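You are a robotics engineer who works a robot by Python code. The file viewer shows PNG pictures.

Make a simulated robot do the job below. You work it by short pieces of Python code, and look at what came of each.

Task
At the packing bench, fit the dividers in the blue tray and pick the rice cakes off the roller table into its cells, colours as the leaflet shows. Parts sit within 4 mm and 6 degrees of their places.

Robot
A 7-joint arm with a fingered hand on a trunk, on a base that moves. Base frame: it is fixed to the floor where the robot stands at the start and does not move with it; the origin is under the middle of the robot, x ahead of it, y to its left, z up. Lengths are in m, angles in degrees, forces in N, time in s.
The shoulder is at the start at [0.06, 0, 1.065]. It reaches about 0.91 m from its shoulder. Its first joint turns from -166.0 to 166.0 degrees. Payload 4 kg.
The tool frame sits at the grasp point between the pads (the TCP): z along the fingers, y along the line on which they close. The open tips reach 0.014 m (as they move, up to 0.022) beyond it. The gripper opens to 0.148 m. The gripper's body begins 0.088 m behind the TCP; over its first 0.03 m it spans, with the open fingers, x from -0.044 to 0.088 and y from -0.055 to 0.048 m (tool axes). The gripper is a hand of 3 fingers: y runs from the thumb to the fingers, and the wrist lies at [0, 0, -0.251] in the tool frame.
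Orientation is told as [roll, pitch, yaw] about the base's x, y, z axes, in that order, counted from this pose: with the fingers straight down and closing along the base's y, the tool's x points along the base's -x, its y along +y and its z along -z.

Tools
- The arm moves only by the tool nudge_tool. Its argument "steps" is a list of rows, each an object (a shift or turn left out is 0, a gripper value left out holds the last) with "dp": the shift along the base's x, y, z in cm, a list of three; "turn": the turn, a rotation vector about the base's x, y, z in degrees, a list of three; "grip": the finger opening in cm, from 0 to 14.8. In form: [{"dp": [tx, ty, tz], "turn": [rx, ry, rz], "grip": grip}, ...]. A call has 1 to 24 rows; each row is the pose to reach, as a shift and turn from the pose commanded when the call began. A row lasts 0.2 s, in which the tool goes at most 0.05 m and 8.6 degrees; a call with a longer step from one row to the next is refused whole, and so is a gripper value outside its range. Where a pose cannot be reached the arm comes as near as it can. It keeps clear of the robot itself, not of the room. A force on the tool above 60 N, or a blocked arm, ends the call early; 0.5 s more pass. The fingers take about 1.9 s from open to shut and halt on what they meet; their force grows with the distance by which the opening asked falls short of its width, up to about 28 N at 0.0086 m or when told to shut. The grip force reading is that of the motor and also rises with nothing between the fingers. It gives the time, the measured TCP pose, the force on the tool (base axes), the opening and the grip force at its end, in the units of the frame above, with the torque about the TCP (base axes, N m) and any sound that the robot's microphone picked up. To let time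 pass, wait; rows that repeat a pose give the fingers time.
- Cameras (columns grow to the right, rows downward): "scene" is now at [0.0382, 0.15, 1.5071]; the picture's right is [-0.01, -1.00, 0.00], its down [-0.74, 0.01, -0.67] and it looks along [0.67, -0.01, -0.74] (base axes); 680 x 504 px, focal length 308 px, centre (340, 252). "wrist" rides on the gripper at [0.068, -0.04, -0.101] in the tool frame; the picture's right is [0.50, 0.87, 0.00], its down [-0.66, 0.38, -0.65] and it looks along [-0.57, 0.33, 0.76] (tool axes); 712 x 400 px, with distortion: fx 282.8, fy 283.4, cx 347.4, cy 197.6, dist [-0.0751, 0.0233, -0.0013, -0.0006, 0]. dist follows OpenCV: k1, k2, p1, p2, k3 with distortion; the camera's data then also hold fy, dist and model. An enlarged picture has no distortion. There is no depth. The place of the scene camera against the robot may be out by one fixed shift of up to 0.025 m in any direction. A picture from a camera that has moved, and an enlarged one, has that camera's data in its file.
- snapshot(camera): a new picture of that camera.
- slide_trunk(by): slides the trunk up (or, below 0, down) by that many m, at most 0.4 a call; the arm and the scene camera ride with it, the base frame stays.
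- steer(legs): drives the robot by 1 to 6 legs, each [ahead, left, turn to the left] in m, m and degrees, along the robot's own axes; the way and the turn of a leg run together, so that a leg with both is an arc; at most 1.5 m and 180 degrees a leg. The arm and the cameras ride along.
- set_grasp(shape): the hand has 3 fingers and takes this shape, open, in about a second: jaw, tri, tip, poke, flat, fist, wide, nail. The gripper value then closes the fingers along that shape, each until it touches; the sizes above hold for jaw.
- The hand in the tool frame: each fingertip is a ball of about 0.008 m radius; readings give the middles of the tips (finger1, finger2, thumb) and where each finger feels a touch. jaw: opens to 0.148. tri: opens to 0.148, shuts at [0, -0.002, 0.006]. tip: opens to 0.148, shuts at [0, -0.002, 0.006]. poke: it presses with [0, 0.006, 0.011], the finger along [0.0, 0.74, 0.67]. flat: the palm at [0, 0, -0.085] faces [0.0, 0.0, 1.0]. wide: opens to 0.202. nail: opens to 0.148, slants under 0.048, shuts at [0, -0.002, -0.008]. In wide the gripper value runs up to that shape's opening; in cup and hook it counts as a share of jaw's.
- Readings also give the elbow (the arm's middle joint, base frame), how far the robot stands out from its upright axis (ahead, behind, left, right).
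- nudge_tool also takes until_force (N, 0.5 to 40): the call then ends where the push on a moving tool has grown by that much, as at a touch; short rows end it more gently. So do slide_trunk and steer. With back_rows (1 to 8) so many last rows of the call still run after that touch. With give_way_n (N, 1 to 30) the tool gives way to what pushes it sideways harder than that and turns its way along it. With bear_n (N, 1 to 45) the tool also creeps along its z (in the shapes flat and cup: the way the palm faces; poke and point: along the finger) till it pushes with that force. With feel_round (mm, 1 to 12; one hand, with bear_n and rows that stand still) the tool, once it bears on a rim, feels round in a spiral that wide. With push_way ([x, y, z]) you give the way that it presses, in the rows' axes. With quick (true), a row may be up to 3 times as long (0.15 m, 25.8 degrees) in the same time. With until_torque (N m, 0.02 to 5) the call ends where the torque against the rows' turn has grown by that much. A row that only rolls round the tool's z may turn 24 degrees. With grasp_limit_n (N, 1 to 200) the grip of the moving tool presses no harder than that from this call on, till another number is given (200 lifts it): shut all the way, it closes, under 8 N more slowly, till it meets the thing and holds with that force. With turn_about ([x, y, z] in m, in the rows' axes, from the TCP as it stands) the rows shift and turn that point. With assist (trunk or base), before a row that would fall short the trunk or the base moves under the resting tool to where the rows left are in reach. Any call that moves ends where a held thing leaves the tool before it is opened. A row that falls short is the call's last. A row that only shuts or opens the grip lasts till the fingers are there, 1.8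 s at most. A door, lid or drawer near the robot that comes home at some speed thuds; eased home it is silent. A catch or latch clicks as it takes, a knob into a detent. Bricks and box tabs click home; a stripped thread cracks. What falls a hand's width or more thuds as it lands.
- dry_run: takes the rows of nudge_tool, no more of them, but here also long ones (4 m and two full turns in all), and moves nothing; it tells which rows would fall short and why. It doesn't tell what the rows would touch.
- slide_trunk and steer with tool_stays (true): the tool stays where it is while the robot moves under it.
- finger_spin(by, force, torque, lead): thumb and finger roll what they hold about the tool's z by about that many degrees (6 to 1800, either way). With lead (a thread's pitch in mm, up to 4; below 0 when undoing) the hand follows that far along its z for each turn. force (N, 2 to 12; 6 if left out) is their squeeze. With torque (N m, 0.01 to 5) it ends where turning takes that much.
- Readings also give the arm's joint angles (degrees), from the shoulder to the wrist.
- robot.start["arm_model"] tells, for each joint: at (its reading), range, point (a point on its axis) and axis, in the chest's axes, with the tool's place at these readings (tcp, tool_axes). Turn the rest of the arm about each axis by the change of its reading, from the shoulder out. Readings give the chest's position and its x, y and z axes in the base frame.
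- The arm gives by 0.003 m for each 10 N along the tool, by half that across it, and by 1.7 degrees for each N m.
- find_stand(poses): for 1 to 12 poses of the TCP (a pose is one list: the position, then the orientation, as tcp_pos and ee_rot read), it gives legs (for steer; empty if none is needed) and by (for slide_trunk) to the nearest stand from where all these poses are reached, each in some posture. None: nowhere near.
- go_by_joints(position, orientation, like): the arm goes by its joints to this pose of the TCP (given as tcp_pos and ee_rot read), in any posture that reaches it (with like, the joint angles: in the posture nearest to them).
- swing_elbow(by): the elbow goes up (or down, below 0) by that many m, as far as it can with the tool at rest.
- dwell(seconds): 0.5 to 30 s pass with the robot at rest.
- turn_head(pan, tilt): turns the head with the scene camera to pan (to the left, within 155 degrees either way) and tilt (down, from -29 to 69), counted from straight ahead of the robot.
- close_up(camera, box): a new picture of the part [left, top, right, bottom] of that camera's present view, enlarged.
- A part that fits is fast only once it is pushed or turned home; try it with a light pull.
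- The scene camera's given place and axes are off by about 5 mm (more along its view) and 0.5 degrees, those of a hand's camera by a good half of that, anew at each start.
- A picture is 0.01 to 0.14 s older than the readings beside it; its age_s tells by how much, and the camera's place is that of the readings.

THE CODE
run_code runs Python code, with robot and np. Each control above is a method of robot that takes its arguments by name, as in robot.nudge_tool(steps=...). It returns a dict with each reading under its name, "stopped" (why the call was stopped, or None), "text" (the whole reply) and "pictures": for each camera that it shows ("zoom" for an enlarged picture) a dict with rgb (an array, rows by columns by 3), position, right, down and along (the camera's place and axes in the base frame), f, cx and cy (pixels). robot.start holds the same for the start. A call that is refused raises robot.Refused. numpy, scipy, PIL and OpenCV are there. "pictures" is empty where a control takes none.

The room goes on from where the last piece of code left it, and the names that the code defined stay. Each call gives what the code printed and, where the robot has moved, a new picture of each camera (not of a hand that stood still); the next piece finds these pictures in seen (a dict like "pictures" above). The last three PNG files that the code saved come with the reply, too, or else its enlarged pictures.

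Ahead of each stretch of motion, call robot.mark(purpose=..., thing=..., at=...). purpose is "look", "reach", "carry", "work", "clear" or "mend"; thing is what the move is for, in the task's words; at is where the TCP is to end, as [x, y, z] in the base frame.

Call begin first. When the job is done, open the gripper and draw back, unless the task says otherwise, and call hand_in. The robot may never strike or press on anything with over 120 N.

Request:
begin()

```text
The code runs in /workdir/runs/start0.
time_s: 0.0
tcp_pos: [0.3025, -0.1182, 1.1809]
ee_rot: [-0.1, 0.1, 0.1]
force: [0.3, 0.0, 0.3]
torque: [0.01, 0.03, 0.02]
width: 0.1482
grip_force: 0.0
shape: jaw
fingertips: [[0.0705, 0.0414, 0.0057], [-0.0708, 0.0405, 0.0063], [-0.0003, -0.0817, 0.0059]]
joint angles: [33.4, -15.6, 5.5, 106.1, 1.5, 89.5, -118.1]
elbow: [0.0127, 0.0329, 1.3991]
trunk travel left (down, up): [-0.5, 0.09]
robot x, y, heading: [-0.0029, 0.001, -0.2]
stands out: [0.384, 0.285, 0.329, 0.261]
chest position: [0.0005, 0.0003, 1.0641]
chest axes: [[1.0, 0.0, 0.0], [0.0, 1.0, -0.0001], [0.0, 0.0001, 1.0]]
head pan, tilt: [-0.6, 47.7]
at 0 s; pictures: scene, wrist
```

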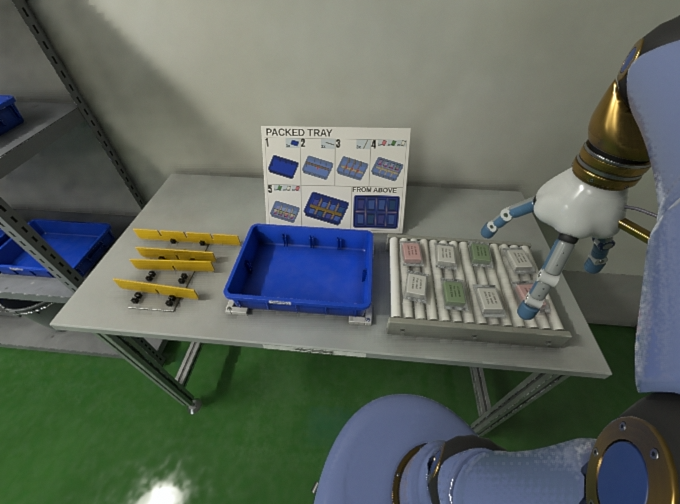

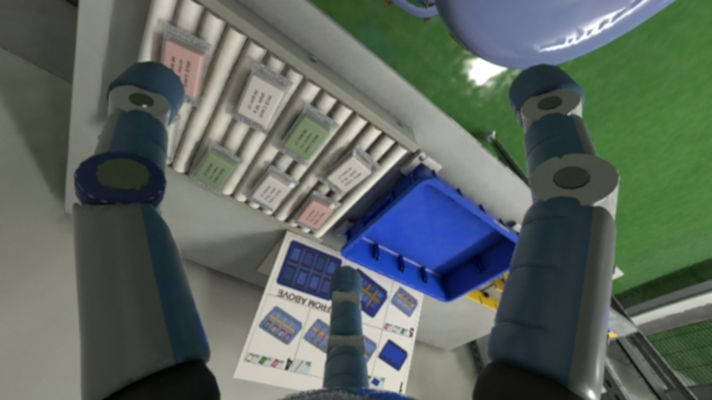

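```python
from PIL import Image
import cv2
def cu(cam, box, name=None):
    r = robot.close_up(camera=cam, box=box)
    p = r['pictures']['zoom']
    if name: Image.fromarray(p['rgb']).save(name)
    return p
print(robot.start.keys())
print({k:v for k,v in robot.start['pictures']['scene'].items() if k!='rgb'})
print({k:v for k,v in robot.start['pictures']['wrist'].items() if k!='rgb'})
print(robot.start['arm_model'])
a=cu('scene',[255,120,415,240],'a.png')
b=cu('scene',[100,210,260,330],'b.png')
c=cu('scene',[215,210,385,335],'c.png')
print(a['rgb'].shape,{k:v for k,v in a.items() if k!='rgb'})
```

```text
dict_keys(['stopped', 'text', 'time_s', 'tcp_pos', 'ee_rot', 'force', 'torque', 'width', 'grip_force', 'shape', 'fingertips', 'joint angles', 'elbow', 'trunk travel left (down, up)', 'robot x, y, heading', 'stands out', 'chest position', 'chest axes', 'head pan, tilt', 'pictures', 'arm_model'])
{'position': array([0.0382, 0.15  , 1.5071]), 'right': array([-1.030e-02, -9.999e-01,  1.000e-04]), 'down': array([-0.7395,  0.0076, -0.6731]), 'along': array([ 0.6731, -0.007 , -0.7396]), 'f': 307.7, 'cx': 340.0, 'cy': 252.0, 'age_s': 0.026}
{'position': array([ 0.234 , -0.1576,  1.2828]), 'right': array([-0.5002,  0.8659, -0.0019]), 'down': array([0.6547, 0.3796, 0.6537]), 'along': array([ 0.5669,  0.3257, -0.7568]), 'f': 282.8, 'cx': 347.4, 'cy': 197.6, 'fy': 283.4, 'dist': array([-0.0751,  0.0233, -0.0013, -0.0006,  0.    ]), 'model': 'radial', 'age_s': 0.042}
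{'at': [33.37, -15.59, 5.5, 106.07, 1.48, 89.46, -118.1], 'range': [[-164.0, 164.0], [-84.0, 118.0], [-147.0, 147.0], [2.0, 147.0], [-164.0, 164.0], [-115.0, 115.0], [-172.0, 172.0]], 'point': [[0.06, -0.0001, -0.1617], [0.06, -0.0001, 0.0002], [0.0374, 0.0149, 0.0975], [0.0156, 0.0334, 0.3342], [0.1077, -0.0147, 0.3697], [0.3017, -0.1182, 0.3676], [0.3017, -0.1182, 0.2976]], 'axis': [[0.0, 0.0001, -1.0], [0.5501, 0.8351, 0.0], [-0.2244, 0.1478, 0.9632], [0.4705, 0.882, -0.0257], [0.8822, -0.4708, -0.0095], [0.4708, 0.8822, 0.0001], [-0.0001, 0.0001, -1.0]], 'slides': [False, False, False, False, False, False, False], 'tcp': [0.3017, -0.1182, 0.1169], 'tool_axes': [[-1.0, -0.0002, 0.0001], [-0.0002, 1.0, 0.0001], [-0.0001, 0.0001, -1.0]]}
(504, 680, 3) {'position': array([0.0382, 0.15  , 1.5071]), 'right': array([-1.030e-02, -9.999e-01,  1.000e-04]), 'down': array([-0.7395,  0.0076, -0.6731]), 'along': array([ 0.6731, -0.007 , -0.7396]), 'f': 1292.5, 'cx': 361.0, 'cy': 554.4, 'age_s': 0.026}
at 0 s; pictures: a.png, b.png, c.png
```

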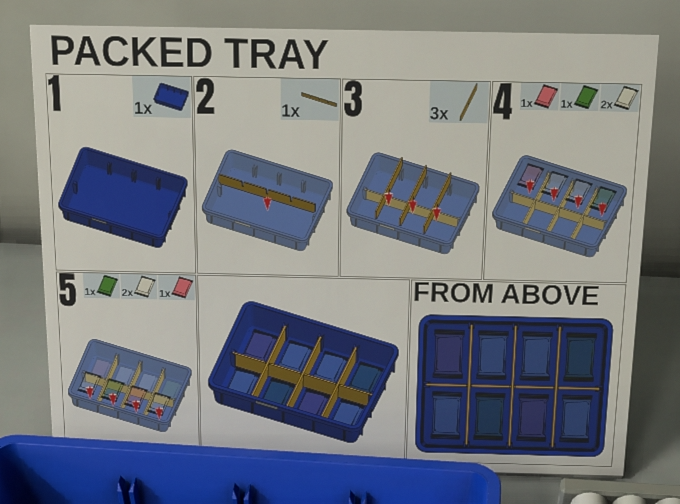

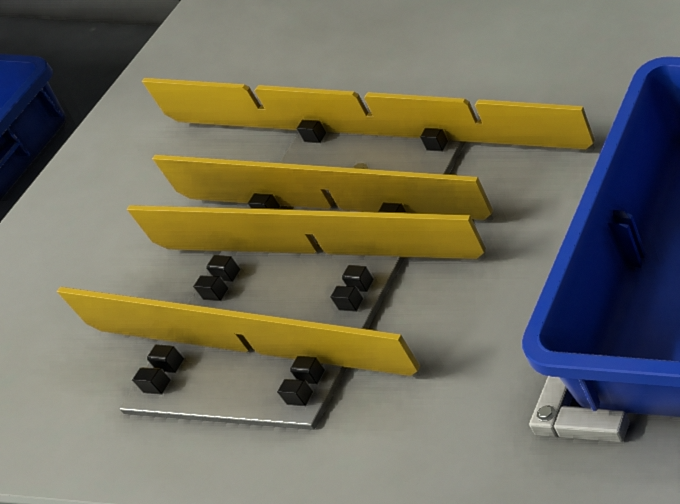

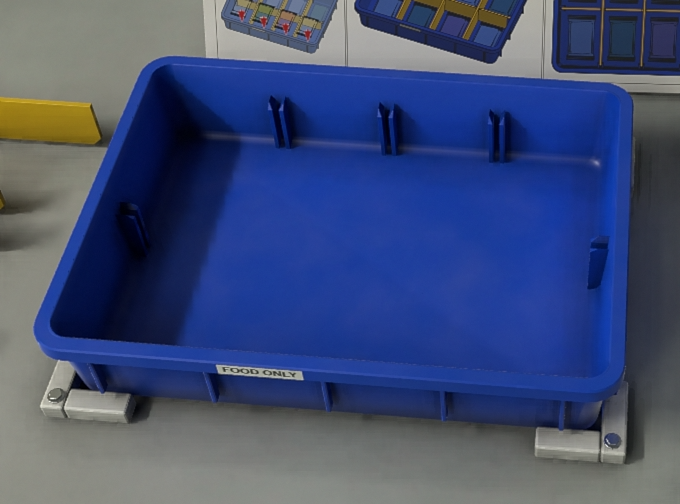

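```python
a=cu('scene',[335,135,412,192],'a.png')
b=cu('scene',[262,180,410,236],'b.png')
c=cu('scene',[380,225,580,350],'c.png')
```

```text
at 0 s; pictures: a.png, b.png, c.png
```

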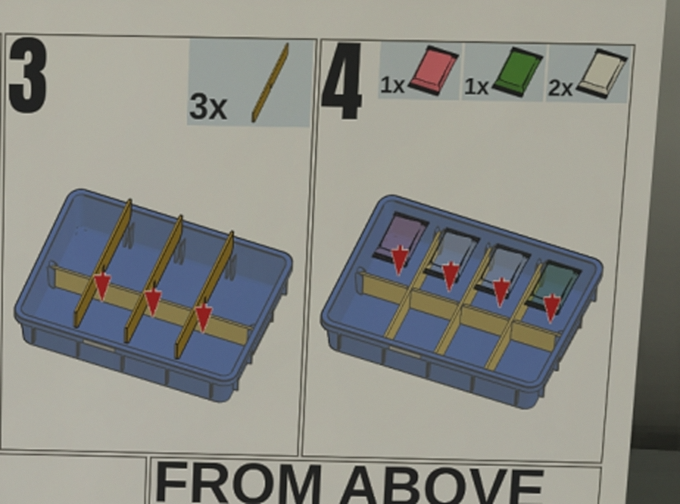

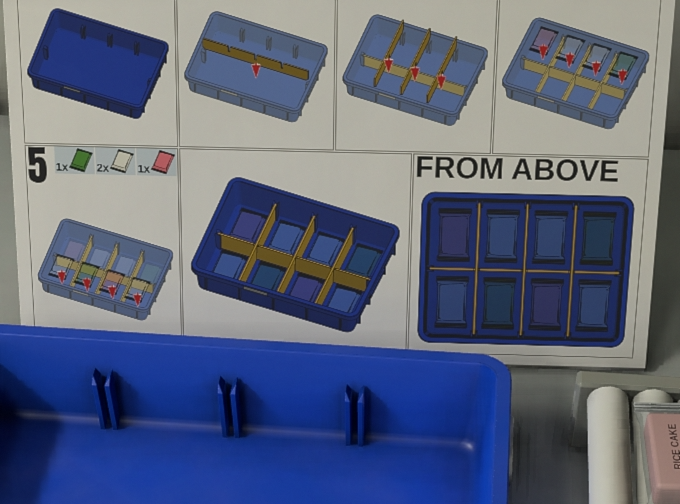

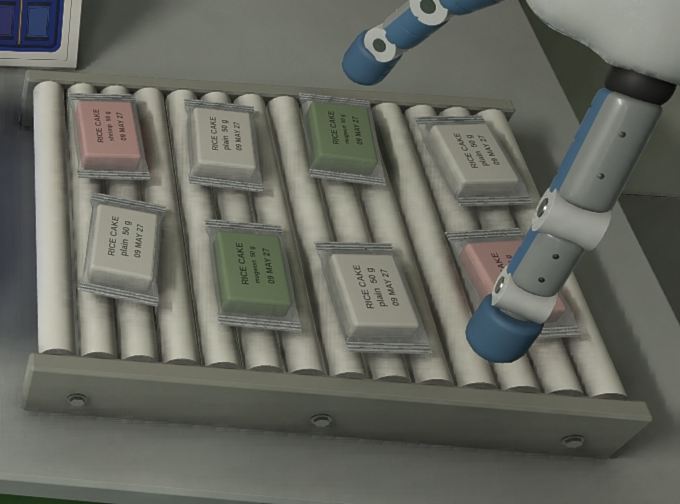

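```python
a=cu('scene',[262,182,352,232],'a.png')
b=cu('scene',[108,262,208,322],'b.png')
c=cu('scene',[125,215,245,290],'c.png')
```

```text
at 0 s; pictures: a.png, b.png, c.png
```

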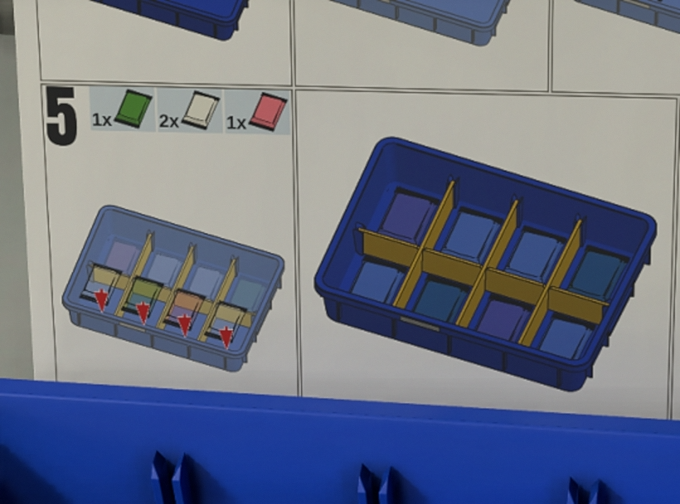

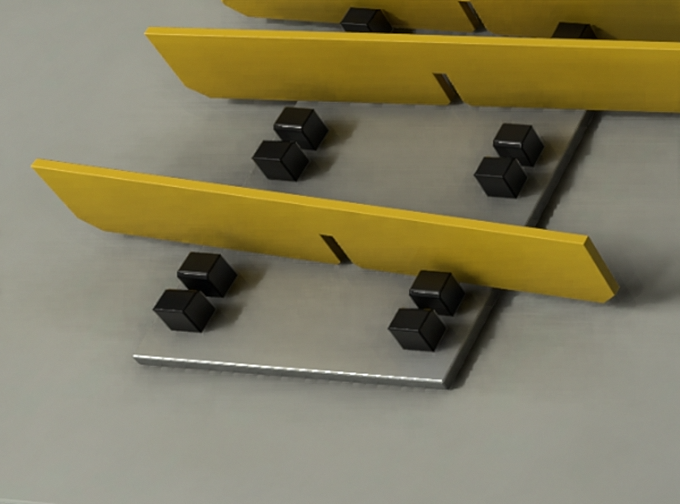

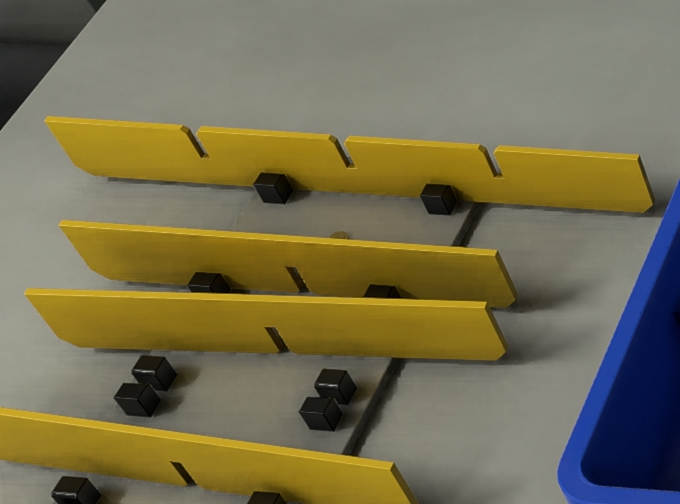

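```python
S0=robot.start['pictures']['scene']; W0=robot.start['pictures']['wrist']
def ray(p,u,v):
    if 'dist' in p and p['dist'] is not None and np.any(p['dist']):
        K=np.array([[p['f'],0,p['cx']],[0,p.get('fy',p['f']),p['cy']],[0,0,1.]])
        x,y=cv2.undistortPointsIter(np.array([[[u,v]]],float),K,np.array(p['dist'],float),None,None,(3,50,1e-9))[0,0]
    else:
        x=(u-p['cx'])/p['f']; y=(v-p['cy'])/p.get('fy',p['f'])
    d=np.array(p['along'])+x*np.array(p['right'])+y*np.array(p['down'])
    return np.array(p['position'],float), d/np.linalg.norm(d)
def proj(p,X):
    X=np.atleast_2d(X)-np.array(p['position'])
    z=X@p['along']; x=X@p['right']/z; y=X@p['down']/z
    if 'dist' in p and p['dist'] is not None:
        k1,k2,p1,p2,k3=p['dist']; r2=x*x+y*y; s=1+k1*r2+k2*r2*r2
        x,y=x*s+2*p1*x*y+p2*(r2+2*x*x), y*s+p1*(r2+2*y*y)+2*p2*x*y
    return np.c_[p['f']*x+p['cx'],p.get('fy',p['f'])*y+p['cy']]
def onz(p,u,v,z):
    o,d=ray(p,u,v); return o+d*(z-o[2])/d[2]
def tri(obs):
    A=np.zeros((3,3));b=np.zeros(3);R=[]
    for p,u,v in obs:
        o,d=ray(p,u,v);M=np.eye(3)-np.outer(d,d);A+=M;b+=M@o;R.append((o,M))
    X=np.linalg.solve(A,b)
    return X,[round(float(np.linalg.norm(M@(X-o))),4) for o,M in R]
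np.set_printoptions(precision=4,suppress=True,linewidth=160)
wa=cu('wrist',[330,140,540,310],'a.png')
wb=cu('wrist',[140,10,400,250],'b.png')
sc=cu('scene',[470,170,630,330],'c.png')
for p in (wa,wb,sc): print(p['rgb'].shape,{k:v for k,v in p.items() if k!='rgb'})
```

```text
(398, 712, 3) {'position': array([ 0.234 , -0.1576,  1.2828]), 'right': array([-0.5002,  0.8659, -0.0019]), 'down': array([0.6547, 0.3796, 0.6537]), 'along': array([ 0.5669,  0.3257, -0.7568]), 'f': 636.8, 'cx': 149.1, 'cy': 133.4, 'age_s': 0.042}
(398, 712, 3) {'position': array([ 0.234 , -0.1576,  1.2828]), 'right': array([-0.5002,  0.8659, -0.0019]), 'down': array([0.6547, 0.3796, 0.6537]), 'along': array([ 0.5669,  0.3257, -0.7568]), 'f': 447.2, 'cx': 485.6, 'cy': 311.3, 'age_s': 0.042}
(504, 680, 3) {'position': array([0.0382, 0.15  , 1.5071]), 'right': array([-0.0103, -0.9999,  0.0001]), 'down': array([-0.7395,  0.0076, -0.6731]), 'along': array([ 0.6731, -0.007 , -0.7396]), 'f': 969.4, 'cx': -321.5, 'cy': 258.3, 'age_s': 0.026}
at 0 s; pictures: a.png, b.png, c.png
```

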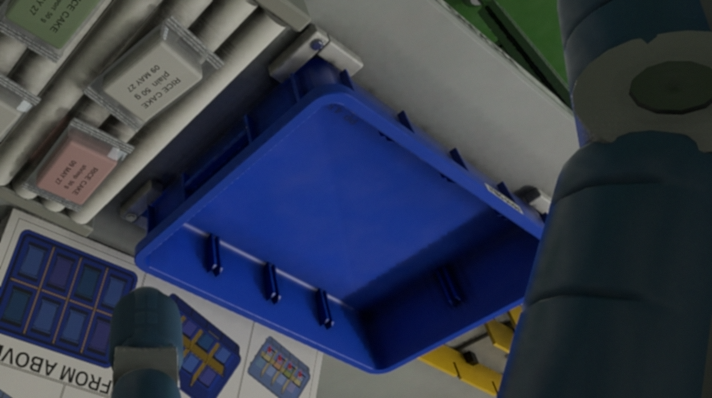

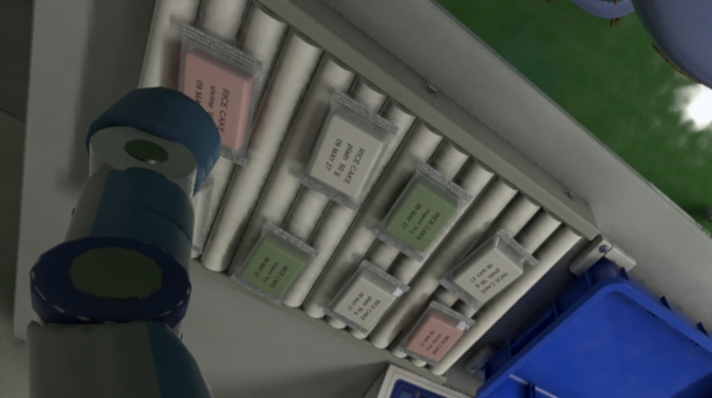

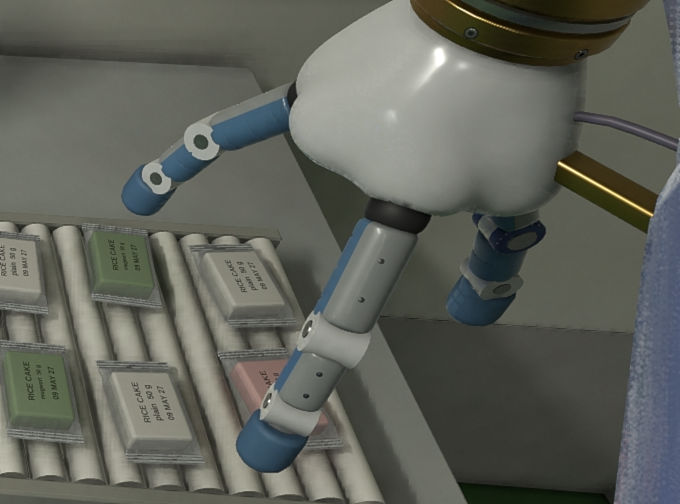

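```python
from scipy.spatial.transform import Rotation as Rot
from scipy.optimize import least_squares
R0=np.diag([-1.,1,-1])
def Rof(e): return Rot.from_euler('xyz',e,degrees=True).as_matrix()@R0
def eof(R): return Rot.from_matrix(R@R0.T).as_euler('xyz',degrees=True)
def tips(r): return np.array(r['tcp_pos'])+np.array(r['fingertips'])@Rof(r['ee_rot']).T
T=tips(robot.start); print(T)
print(proj(sc,T)); print(proj(W0,T))
obs=np.array([[267,443],[143,195],[474,301]])
def shifted(p,s):
    q=dict(p); q['position']=np.array(p['position'])+s; return q
r=least_squares(lambda s:(proj(shifted(sc,s),T)-obs).ravel(),np.zeros(3)); print(r.x,r.fun)
ZT=cu('scene',[215,210,385,335]); ZC=cu('scene',[380,225,580,350])
for s in (np.zeros(3),r.x):
    print('bolt',tri([(shifted(ZT,s),612,440),(wa,316,44)]))
    print('pink',tri([(shifted(ZC,s),107,130),(wb,436,337)]))
    print('white',tri([(shifted(ZC,s),124,243),(wb,491,272)]))
    print('white2',tri([(shifted(ZC,s),378,290),(wb,347,155)]))
    print('guide',tri([(shifted(ZT,s),279,97),(wa,328,324)]))
```

```text
[[ 0.2319 -0.0769  1.1753]
 [ 0.3732 -0.0776  1.1744]
 [ 0.3029 -0.1999  1.1751]]
[[256.1139 459.6428]
 [137.5975 205.9757]
 [468.0986 315.1956]]
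[[529.2745  92.0945]
 [347.1649 273.8769]
 [165.9501  91.5204]]
[-0.006   0.0049 -0.0021] [-2.2098  0.2231  2.1468 -0.813   0.5586  0.4809]
bolt (array([0.3993, 0.0815, 0.8771]), [0.0009, 0.0009])
pink (array([ 0.5567, -0.0352,  0.934 ]), [0.0019, 0.0019])
white (array([ 0.4501, -0.0285,  0.938 ]), [0.0025, 0.0025])
white2 (array([ 0.407 , -0.1829,  0.9436]), [0.0029, 0.0029])
guide (array([0.6493, 0.2966, 0.91  ]), [0.0016, 0.0016])
bolt (array([0.4006, 0.086 , 0.8673]), [0.0016, 0.0016])
pink (array([ 0.5604, -0.0329,  0.9256]), [0.0011, 0.0011])
white (array([ 0.4527, -0.026 ,  0.9286]), [0.0002, 0.0002])
white2 (array([ 0.4111, -0.1844,  0.9303]), [0.0005, 0.0005])
guide (array([0.653 , 0.3032, 0.9026]), [0.0015, 0.0015])
at 0 s; pictures: 014_zoom.png, 015_zoom.png
```

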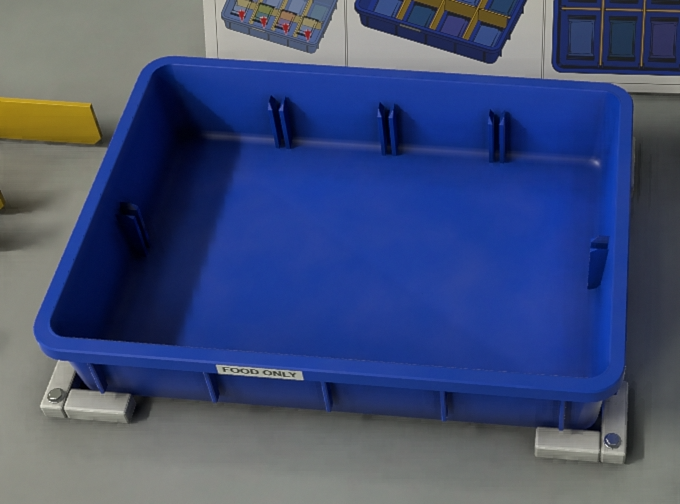

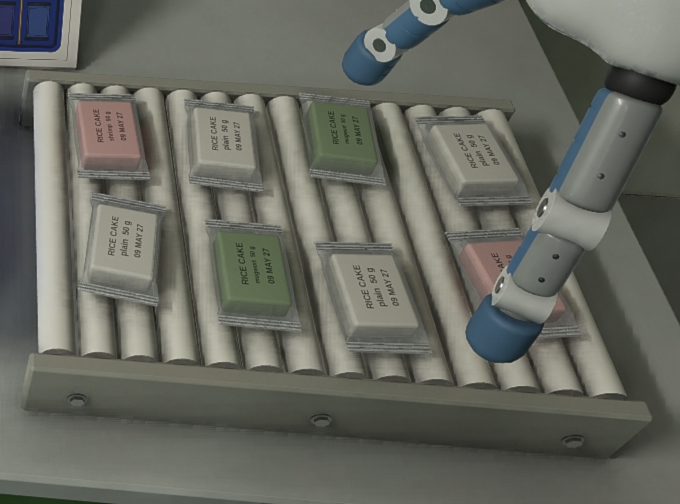

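```python
SH=r.x.copy()
ZD=cu('scene',[100,210,260,330])
zd=shifted(ZD,SH); zt=shifted(ZT,SH); zc=shifted(ZC,SH)
def vert(p,ub,vb,ut,vt,zb):
    B=onz(p,ub,vb,zb)
    rr=least_squares(lambda h:(proj(p,B+[0,0,h[0]])[0]-[ut,vt]),[0.05]); return B,rr.x,rr.fun
for nm,a in dict(long=(594,143,583,106),s1=(492,214,477,177),s2=(485,253,470,215),s3=(419,369,400,335)).items():
    print(nm,vert(zd,*a,0.858))
for z in (0.9,0.905,0.91):
  for nm,a in dict(long=(143,79,583,106),s1=(153,156,477,177),s2=(128,207,470,215),s3=(58,289,400,335)).items():
    A=onz(zd,a[0],a[1],z);B=onz(zd,a[2],a[3],z);print(z,nm,A,B,np.linalg.norm(A-B),np.degrees(np.arctan2(-(A-B)[0],(A-B)[1])))
print('plate',onz(zd,120,409,0.855),onz(zd,313,425,0.855))
for z in (0.92,0.93):
  print([onz(zt,u,v,z) for u,v in [(150,55),(635,85),(625,385),(28,340)]])
print('rim corners',tri([(zt,157,61),(wa,374,371)]),tri([(zt,624,90),(wa,137,257)]),tri([(zt,615,379),(wa,331,90)]))
print('bolts',onz(zt,55,395,0.867),onz(zt,612,440,0.867))
```

```text
long (array([0.6552, 0.4382, 0.858 ]), array([0.0355]), array([-1.5281,  0.5277]))
s1 (array([0.591, 0.492, 0.858]), array([0.0357]), array([-1.4931,  0.6815]))
s2 (array([0.5579, 0.4879, 0.858 ]), array([0.0364]), array([-2.5346,  1.214 ]))
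s3 (array([0.4694, 0.5038, 0.858 ]), array([0.0342]), array([-1.018 ,  0.6134]))
0.9 long [0.6783 0.7386 0.9   ] [0.6491 0.4342 0.9   ] 0.30583736320916927 -5.479206028619773
0.9 s1 [0.6061 0.7005 0.9   ] [0.5857 0.4876 0.9   ] 0.21384040955902056 -5.473302971984033
0.9 s2 [0.5627 0.697  0.9   ] [0.554  0.4834 0.9   ] 0.21376600345377372 -2.3339869160724946
0.9 s3 [0.4992 0.7094 0.9   ] [0.4643 0.4988 0.9   ] 0.2134787447222255 -9.425400353213886
0.905 long [0.6729 0.7338 0.905 ] [0.644  0.4319 0.905 ] 0.3033095923223315 -5.479206028619784
0.905 s1 [0.6014 0.696  0.905 ] [0.5811 0.4848 0.905 ] 0.21207300103822752 -5.473302971984003
0.905 s2 [0.5583 0.6925 0.905 ] [0.5497 0.4807 0.905 ] 0.2119992099055421 -2.3339869160724827
0.905 s3 [0.4954 0.7048 0.905 ] [0.4607 0.496  0.905 ] 0.21171432539096638 -9.425400353213886
0.91 long [0.6676 0.729  0.91  ] [0.6389 0.4296 0.91  ] 0.3007818214354936 -5.479206028619758
0.91 s1 [0.5966 0.6914 0.91  ] [0.5766 0.4821 0.91  ] 0.2103055925174345 -5.473302971984031
0.91 s2 [0.554  0.6881 0.91  ] [0.5454 0.478  0.91  ] 0.21023241635731044 -2.3339869160725017
0.91 s3 [0.4915 0.7002 0.91  ] [0.4571 0.4931 0.91  ] 0.2099499060597076 -9.425400353213886
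plate [0.4453 0.6717 0.855 ] [0.4334 0.5552 0.855 ]
[array([0.6762, 0.394 , 0.92  ]), array([0.6424, 0.056 , 0.92  ]), array([0.4027, 0.0818, 0.92  ]), array([0.4361, 0.4201, 0.92  ])]
[array([0.6652, 0.3899, 0.93  ]), array([0.632 , 0.0577, 0.93  ]), array([0.3964, 0.083 , 0.93  ]), array([0.4292, 0.4156, 0.93  ])]
rim corners (array([0.6805, 0.3904, 0.916 ]), [0.0042, 0.0042]) (array([0.6399, 0.0636, 0.9185]), [0.0006, 0.0006]) (array([0.404 , 0.0875, 0.9238]), [0.0002, 0.0002])
bolts [0.4328 0.4181 0.867 ] [0.3989 0.0857 0.867 ]
at 0 s; pictures: 016_zoom.png
```

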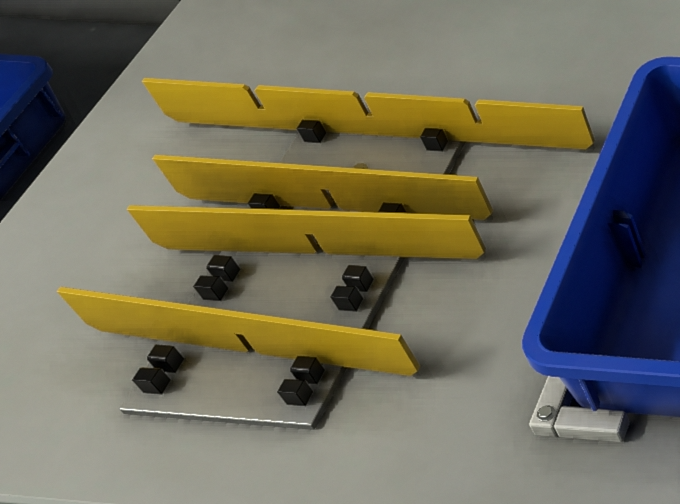

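```python
c1=cu('scene',[395,265,515,325],'a.png')
c2=cu('wrist',[215,50,345,175],'b.png')
c3=cu('wrist',[290,120,400,245],'c.png')
for p in (c1,c2,c3): print(p['f'],p['cx'],p['cy'])
```

```text
1743.9 -311.7 8.3
870.5 569.6 467.1
895.5 363.4 246.9
at 0 s; pictures: a.png, b.png, c.png
```

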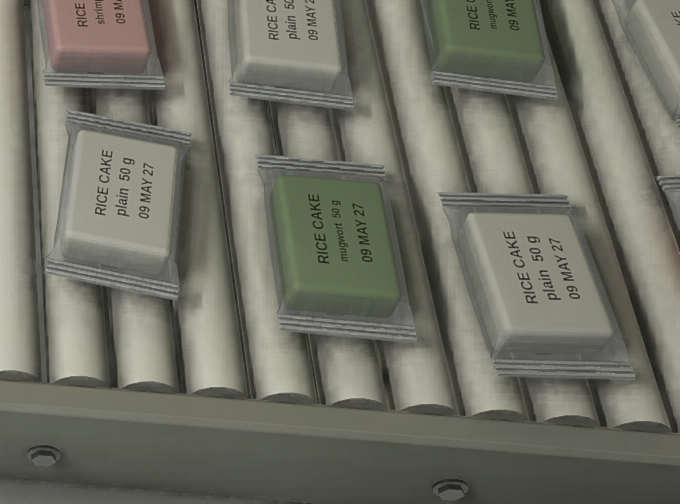

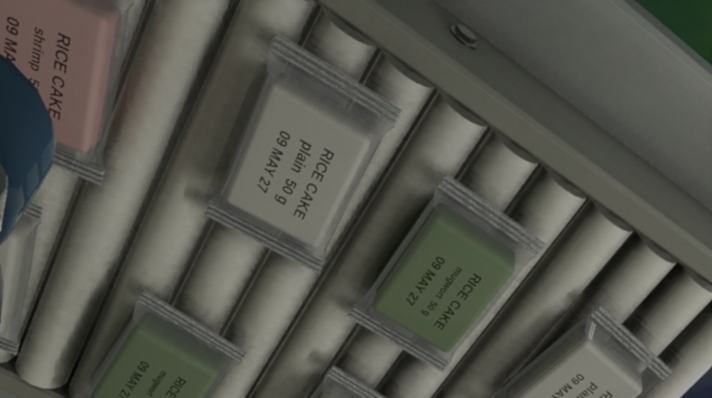

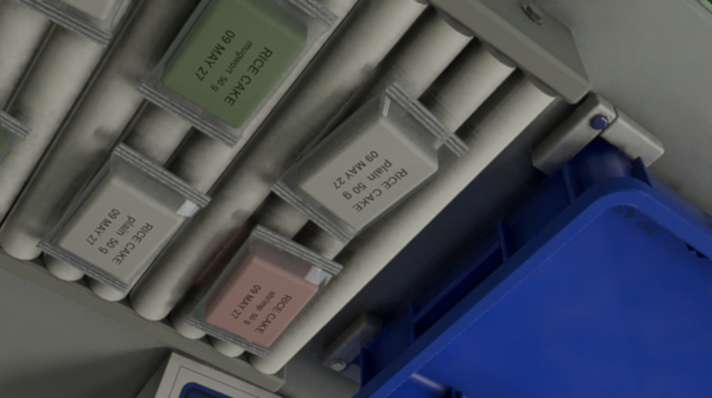

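```python
s1=shifted(c1,SH)
P=[tri([(s1,*a),(c2,*b)]) for a,b in [((440,193),(319,268)),((568,196),(207,210)),((635,380),(275,35)),((497,376),(401,110))]]
Q=[tri([(s1,*a),(c2,*b)]) for a,b in [((257,155),(441,370)),((384,165),(351,311)),((417,342),(447,177)),((280,330),(545,246))]]
for L in (P,Q):
    for x in L: print(x)
    print([np.linalg.norm(L[i][0]-L[(i+1)%4][0]) for i in range(4)])
print('text', tri([(s1,510,235),(c2,298,217)]),tri([(s1,313,197),(c2,438,325)]))
for z in (0.93,):
    t=[onz(s1,u,v,z) for u,v in [(277,176),(372,183),(398,293),(289,287)]]
    print(t,[np.linalg.norm(t[i]-t[(i+1)%4]) for i in range(4)])
print('rollers',onz(s1,79,378,0.91),onz(s1,570,420,0.91))
print('bolt',tri([(s1,450,491),(c2,463,34)]))
print(robot.find_stand(poses=[[0.665,0.59,0.89,0,0,84],[0.48,0.6,0.89,0,0,80],[0.54,0.24,0.89,0,0,84],[0.54,0.24,0.89,0,0,-5],[0.54,0.24,0.89,0,0,175],[0.4,-0.28,0.92,0,0,0]]))
```

```text
(array([ 0.4601, -0.1618,  0.9175]), [0.0002, 0.0002])
(array([ 0.4576, -0.2142,  0.918 ]), [0.0001, 0.0001])
(array([ 0.373 , -0.2107,  0.9158]), [0.0006, 0.0006])
(array([ 0.3738, -0.157 ,  0.9186]), [0.0007, 0.0007])
[np.float64(0.052395873048032955), np.float64(0.08463938886453222), np.float64(0.05376285362742024), np.float64(0.08644746405116623)]
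(array([ 0.481 , -0.0898,  0.9193]), [0.0015, 0.0015])
(array([ 0.4723, -0.141 ,  0.9208]), [0.0001, 0.0001])
(array([ 0.388 , -0.1294,  0.9216]), [0.0014, 0.0014])
(array([ 0.3945, -0.078 ,  0.9213]), [0.0018, 0.0018])
[np.float64(0.05191675928878645), np.float64(0.08509411790316579), np.float64(0.051822940679160726), np.float64(0.08729743557730697)]
text (array([ 0.4332, -0.178 ,  0.928 ]), [0.0016, 0.0016]) (array([ 0.4518, -0.1035,  0.929 ]), [0.0015, 0.0015])
[array([ 0.46  , -0.0908,  0.93  ]), array([ 0.4561, -0.1288,  0.93  ]), array([ 0.4032, -0.1244,  0.93  ]), array([ 0.4064, -0.0827,  0.93  ])] [np.float64(0.03816961723192216), np.float64(0.05304730484928481), np.float64(0.041758786039628744), np.float64(0.05423848902447723)]
rollers [0.3788 0.0002 0.91  ] [ 0.3589 -0.1833  0.91  ]
bolt (array([ 0.3483, -0.146 ,  0.8741]), [0.0, 0.0])
{'stopped': None, 'text': 'legs: [[0.3, 0.15, 0.0]]\nby: -0.2', 'legs': [[0.3, 0.15, 0.0]], 'by': -0.2, 'pictures': {}}
at 0 s; pictures: scene, wrist
```

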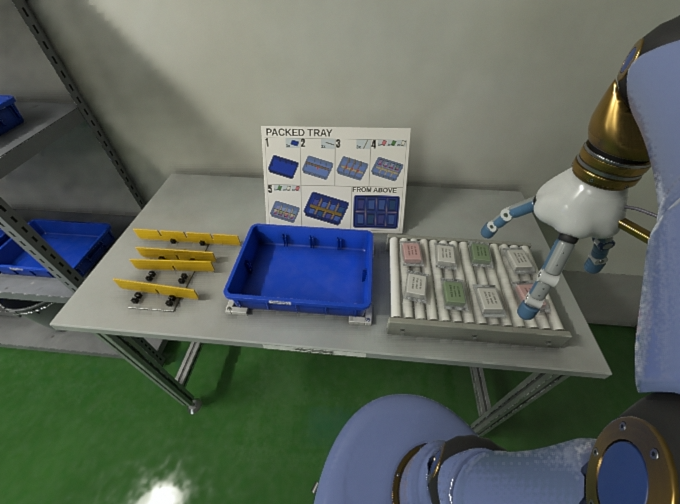

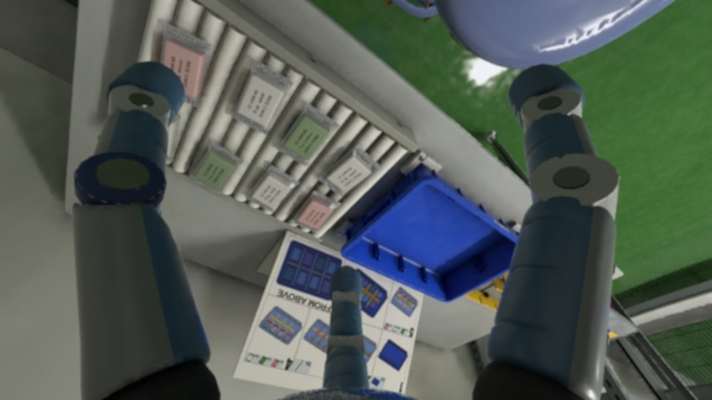

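```python
import pickle,os
def big(cam,box,k=5):
    W,H=(680,504) if cam=='scene' else (712,400)
    tw,th=W/k,H/k
    l,t,r_,b=box
    nx=max(1,int(np.ceil((r_-l-tw)/(tw*0.9)))+1); ny=max(1,int(np.ceil((b-t-th)/(th*0.9)))+1)
    tiles=[]
    for x in np.linspace(l,max(l,r_-tw),nx):
        for y in np.linspace(t,max(t,b-th),ny):
            x=min(x,W-tw); y=min(y,H-th)
            tiles.append(cu(cam,[int(x),int(y),int(x+tw),int(y+th)]))
    F=(307.7 if cam=='scene' else 282.8)*k
    ex=np.array([[-p['cx']/p['f'],-p['cy']/p['f'],(p['rgb'].shape[1]-p['cx'])/p['f'],(p['rgb'].shape[0]-p['cy'])/p['f']] for p in tiles])
    x0,y0=ex[:,0].min(),ex[:,1].min(); x1,y1=ex[:,2].max(),ex[:,3].max()
    cx,cy=-x0*F,-y0*F; w,h=int((x1-x0)*F),int((y1-y0)*F)
    acc=np.zeros((h,w,3),np.float32); wt=np.zeros((h,w),np.float32)
    for p in tiles:
        s=F/p['f']; M=np.array([[s,0,cx-s*p['cx']+0.5*(s-1)],[0,s,cy-s*p['cy']+0.5*(s-1)]])
        hh,ww=p['rgb'].shape[:2]
        m=np.minimum.outer(np.minimum(np.arange(hh),np.arange(hh)[::-1]),np.minimum(np.arange(ww),np.arange(ww)[::-1])).astype(np.float32)**2
        mm=cv2.warpAffine(m,M,(w,h)); acc+=cv2.warpAffine(p['rgb'].astype(np.float32),M,(w,h),flags=cv2.INTER_CUBIC,borderMode=cv2.BORDER_REPLICATE)*mm[...,None]; wt+=mm
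    q={k_:np.array(tiles[0][k_]) for k_ in ('position','right','down','along')}
    q.update(f=F,cx=cx,cy=cy,rgb=np.clip(acc/np.maximum(wt,1e-6)[...,None],0,255).astype(np.uint8),cam=cam)
    return q
V={}
V['S0']=big('scene',[100,200,580,360],5)
V['W0']=big('wrist',[150,20,530,320],4)
Image.fromarray(V['S0']['rgb']).save('a.png'); Image.fromarray(V['W0']['rgb']).save('b.png')
print(V['S0']['rgb'].shape,V['W0']['rgb'].shape)
s0=shifted(S0,SH)
print('legs',onz(s0,195,407,0.0),onz(s0,480,430,0.0),'table',onz(s0,51,325,0.85),onz(s0,611,374,0.85),onz(s0,172,173,0.85))
print('shelf',onz(s0,112,255,0.3),onz(s0,160,360,0.0), 'leaflet',onz(s0,400,234,0.85))
print(robot.find_stand(poses=[[0.665,0.59,0.89,0,0,-95],[0.665,0.59,1.0,0,0,-95],[0.48,0.6,0.89,0,0,-99],[0.54,0.24,0.89,0,0,-95],[0.53,0.16,0.89,0,0,-5]])['text'])
```

```text
(801, 2400, 3) (1255, 1619, 3)
legs [0.4583 0.8079 0.    ] [ 0.353 -0.455  0.   ] table [0.4017 0.8351 0.85  ] [ 0.2735 -0.4208  0.85  ] [1.0358 0.7754 0.85  ]
shelf [1.1197 1.3401 0.3   ] [0.6792 1.0503 0.    ] leaflet [ 0.7004 -0.0344  0.85  ]
legs: [[0.15, 0.45, 0.0]]
by: 0.0
at 0 s; pictures: scene, wrist, b.png
```

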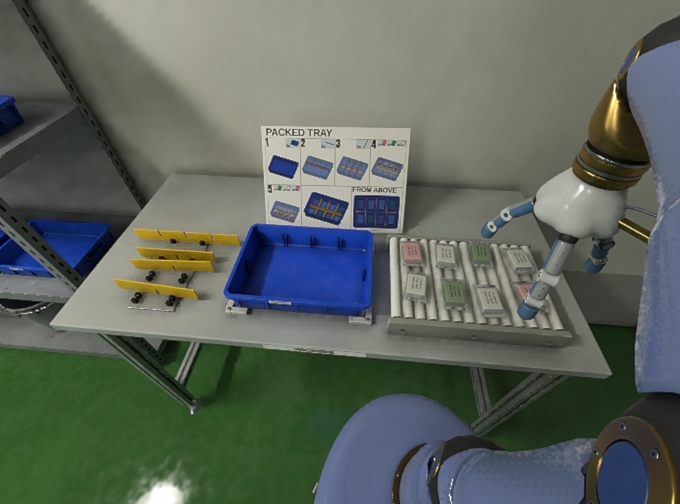

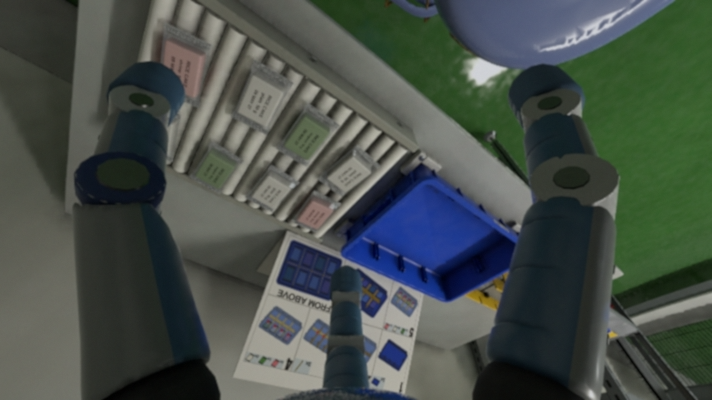

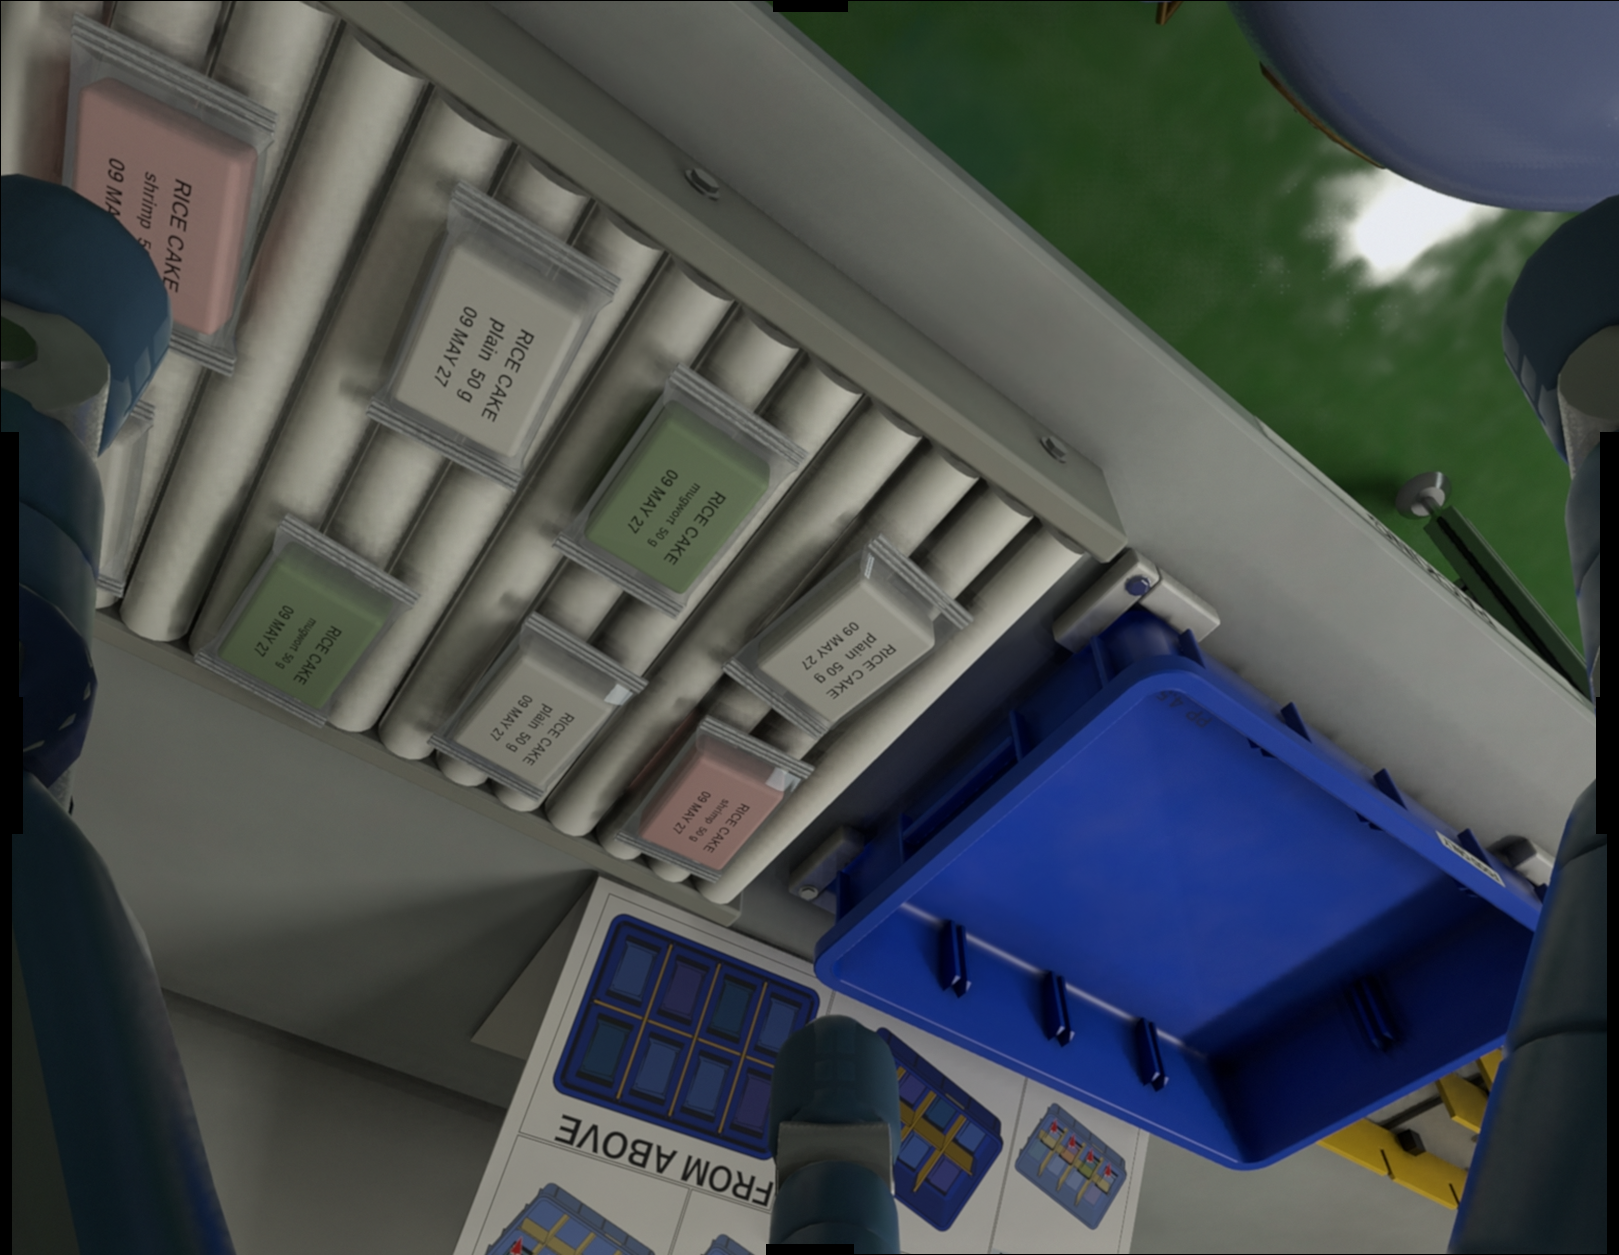

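```python
def show(r):
    print({k:r[k] for k in ('stopped','time_s','tcp_pos','ee_rot','force','torque','width','grip_force') if k in r})
    print('tips',r.get('fingertips'),'j',r.get('joint angles'),{k:v for k,v in r.items() if 'touch' in k or 'sound' in k or 'feel' in k})
robot.mark(purpose='reach',thing='long divider',at=[0.352,0.322,1.181])
cur=robot.steer(legs=[[0.05,0.44,0]])
print(cur['text'])
```

```text
time_s: 3.4
tcp_pos: [0.3505, 0.3326, 1.181]
ee_rot: [-0.1, 0.1, 0.1]
force: [-0.7, -0.2, 0.8]
torque: [-0.02, -0.02, -0.03]
width: 0.1482
grip_force: 0.0
shape: jaw
fingertips: [[0.0705, 0.0414, 0.0057], [-0.0708, 0.0405, 0.0063], [-0.0003, -0.0817, 0.0059]]
joint angles: [33.4, -15.6, 5.5, 106.1, 1.5, 89.5, -118.1]
elbow: [0.0651, 0.4852, 1.3995]
trunk travel left (down, up): [-0.5, 0.09]
robot x, y, heading: [0.0482, 0.4474, -0.1]
stands out: [0.384, 0.303, 0.329, 0.279]
chest position: [0.0498, 0.4506, 1.0657]
chest axes: [[1.0, 0.0, 0.0], [0.0, 1.0, -0.0003], [0.0, 0.0003, 1.0]]
head pan, tilt: [-0.6, 47.7]
at 3 s; pictures: scene, wrist
```

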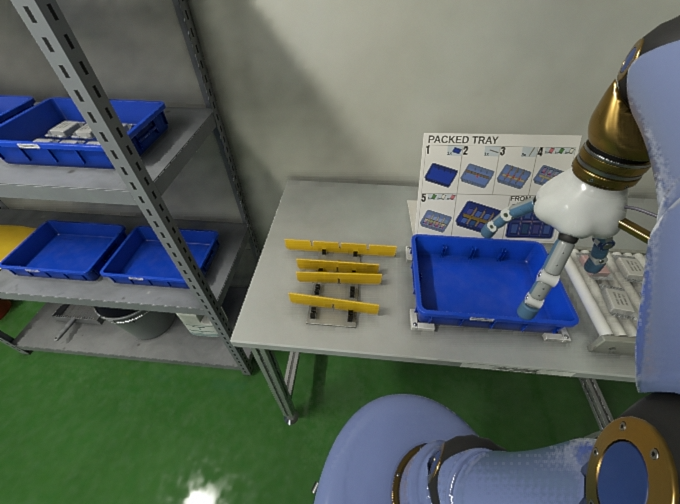

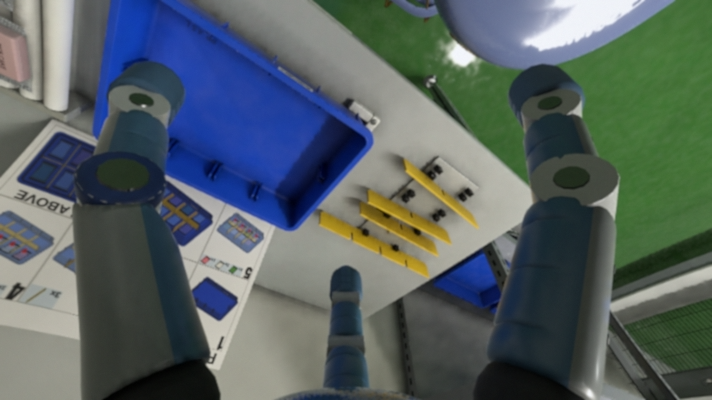

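```python
V['S1']=big('scene',[275,222,590,350],5)
V['W1']=big('wrist',[130,10,500,290],4)
def crop(p,box,s=1,name=None,gain=1.0,gamma=1.0):
    l,t,r_,b=[int(x) for x in box]
    l=max(l,0);t=max(t,0)
    im=p['rgb'][t:b,l:r_]
    if s!=1: im=cv2.resize(im,None,fx=s,fy=s,interpolation=cv2.INTER_CUBIC)
    im=np.clip(255*(im/255.*gain)**gamma,0,255).astype(np.uint8)
    q=dict(p); q.update(rgb=im,f=p['f']*s,cx=(p['cx']-l)*s,cy=(p['cy']-t)*s)
    if name: Image.fromarray(im).save(name)
    return q
def save(p,name): Image.fromarray(p['rgb']).save(name)
save(V['S1'],'a.png');save(V['W1'],'b.png')
print(V['S1']['rgb'].shape,V['W1']['rgb'].shape,V['S1']['position'],V['W1']['position'])
```

```text
(641, 1576, 3) (1176, 1581, 3) [0.0885 0.6003 1.5071] [0.2833 0.2931 1.2831]
at 3 s; pictures: a.png, b.png
```

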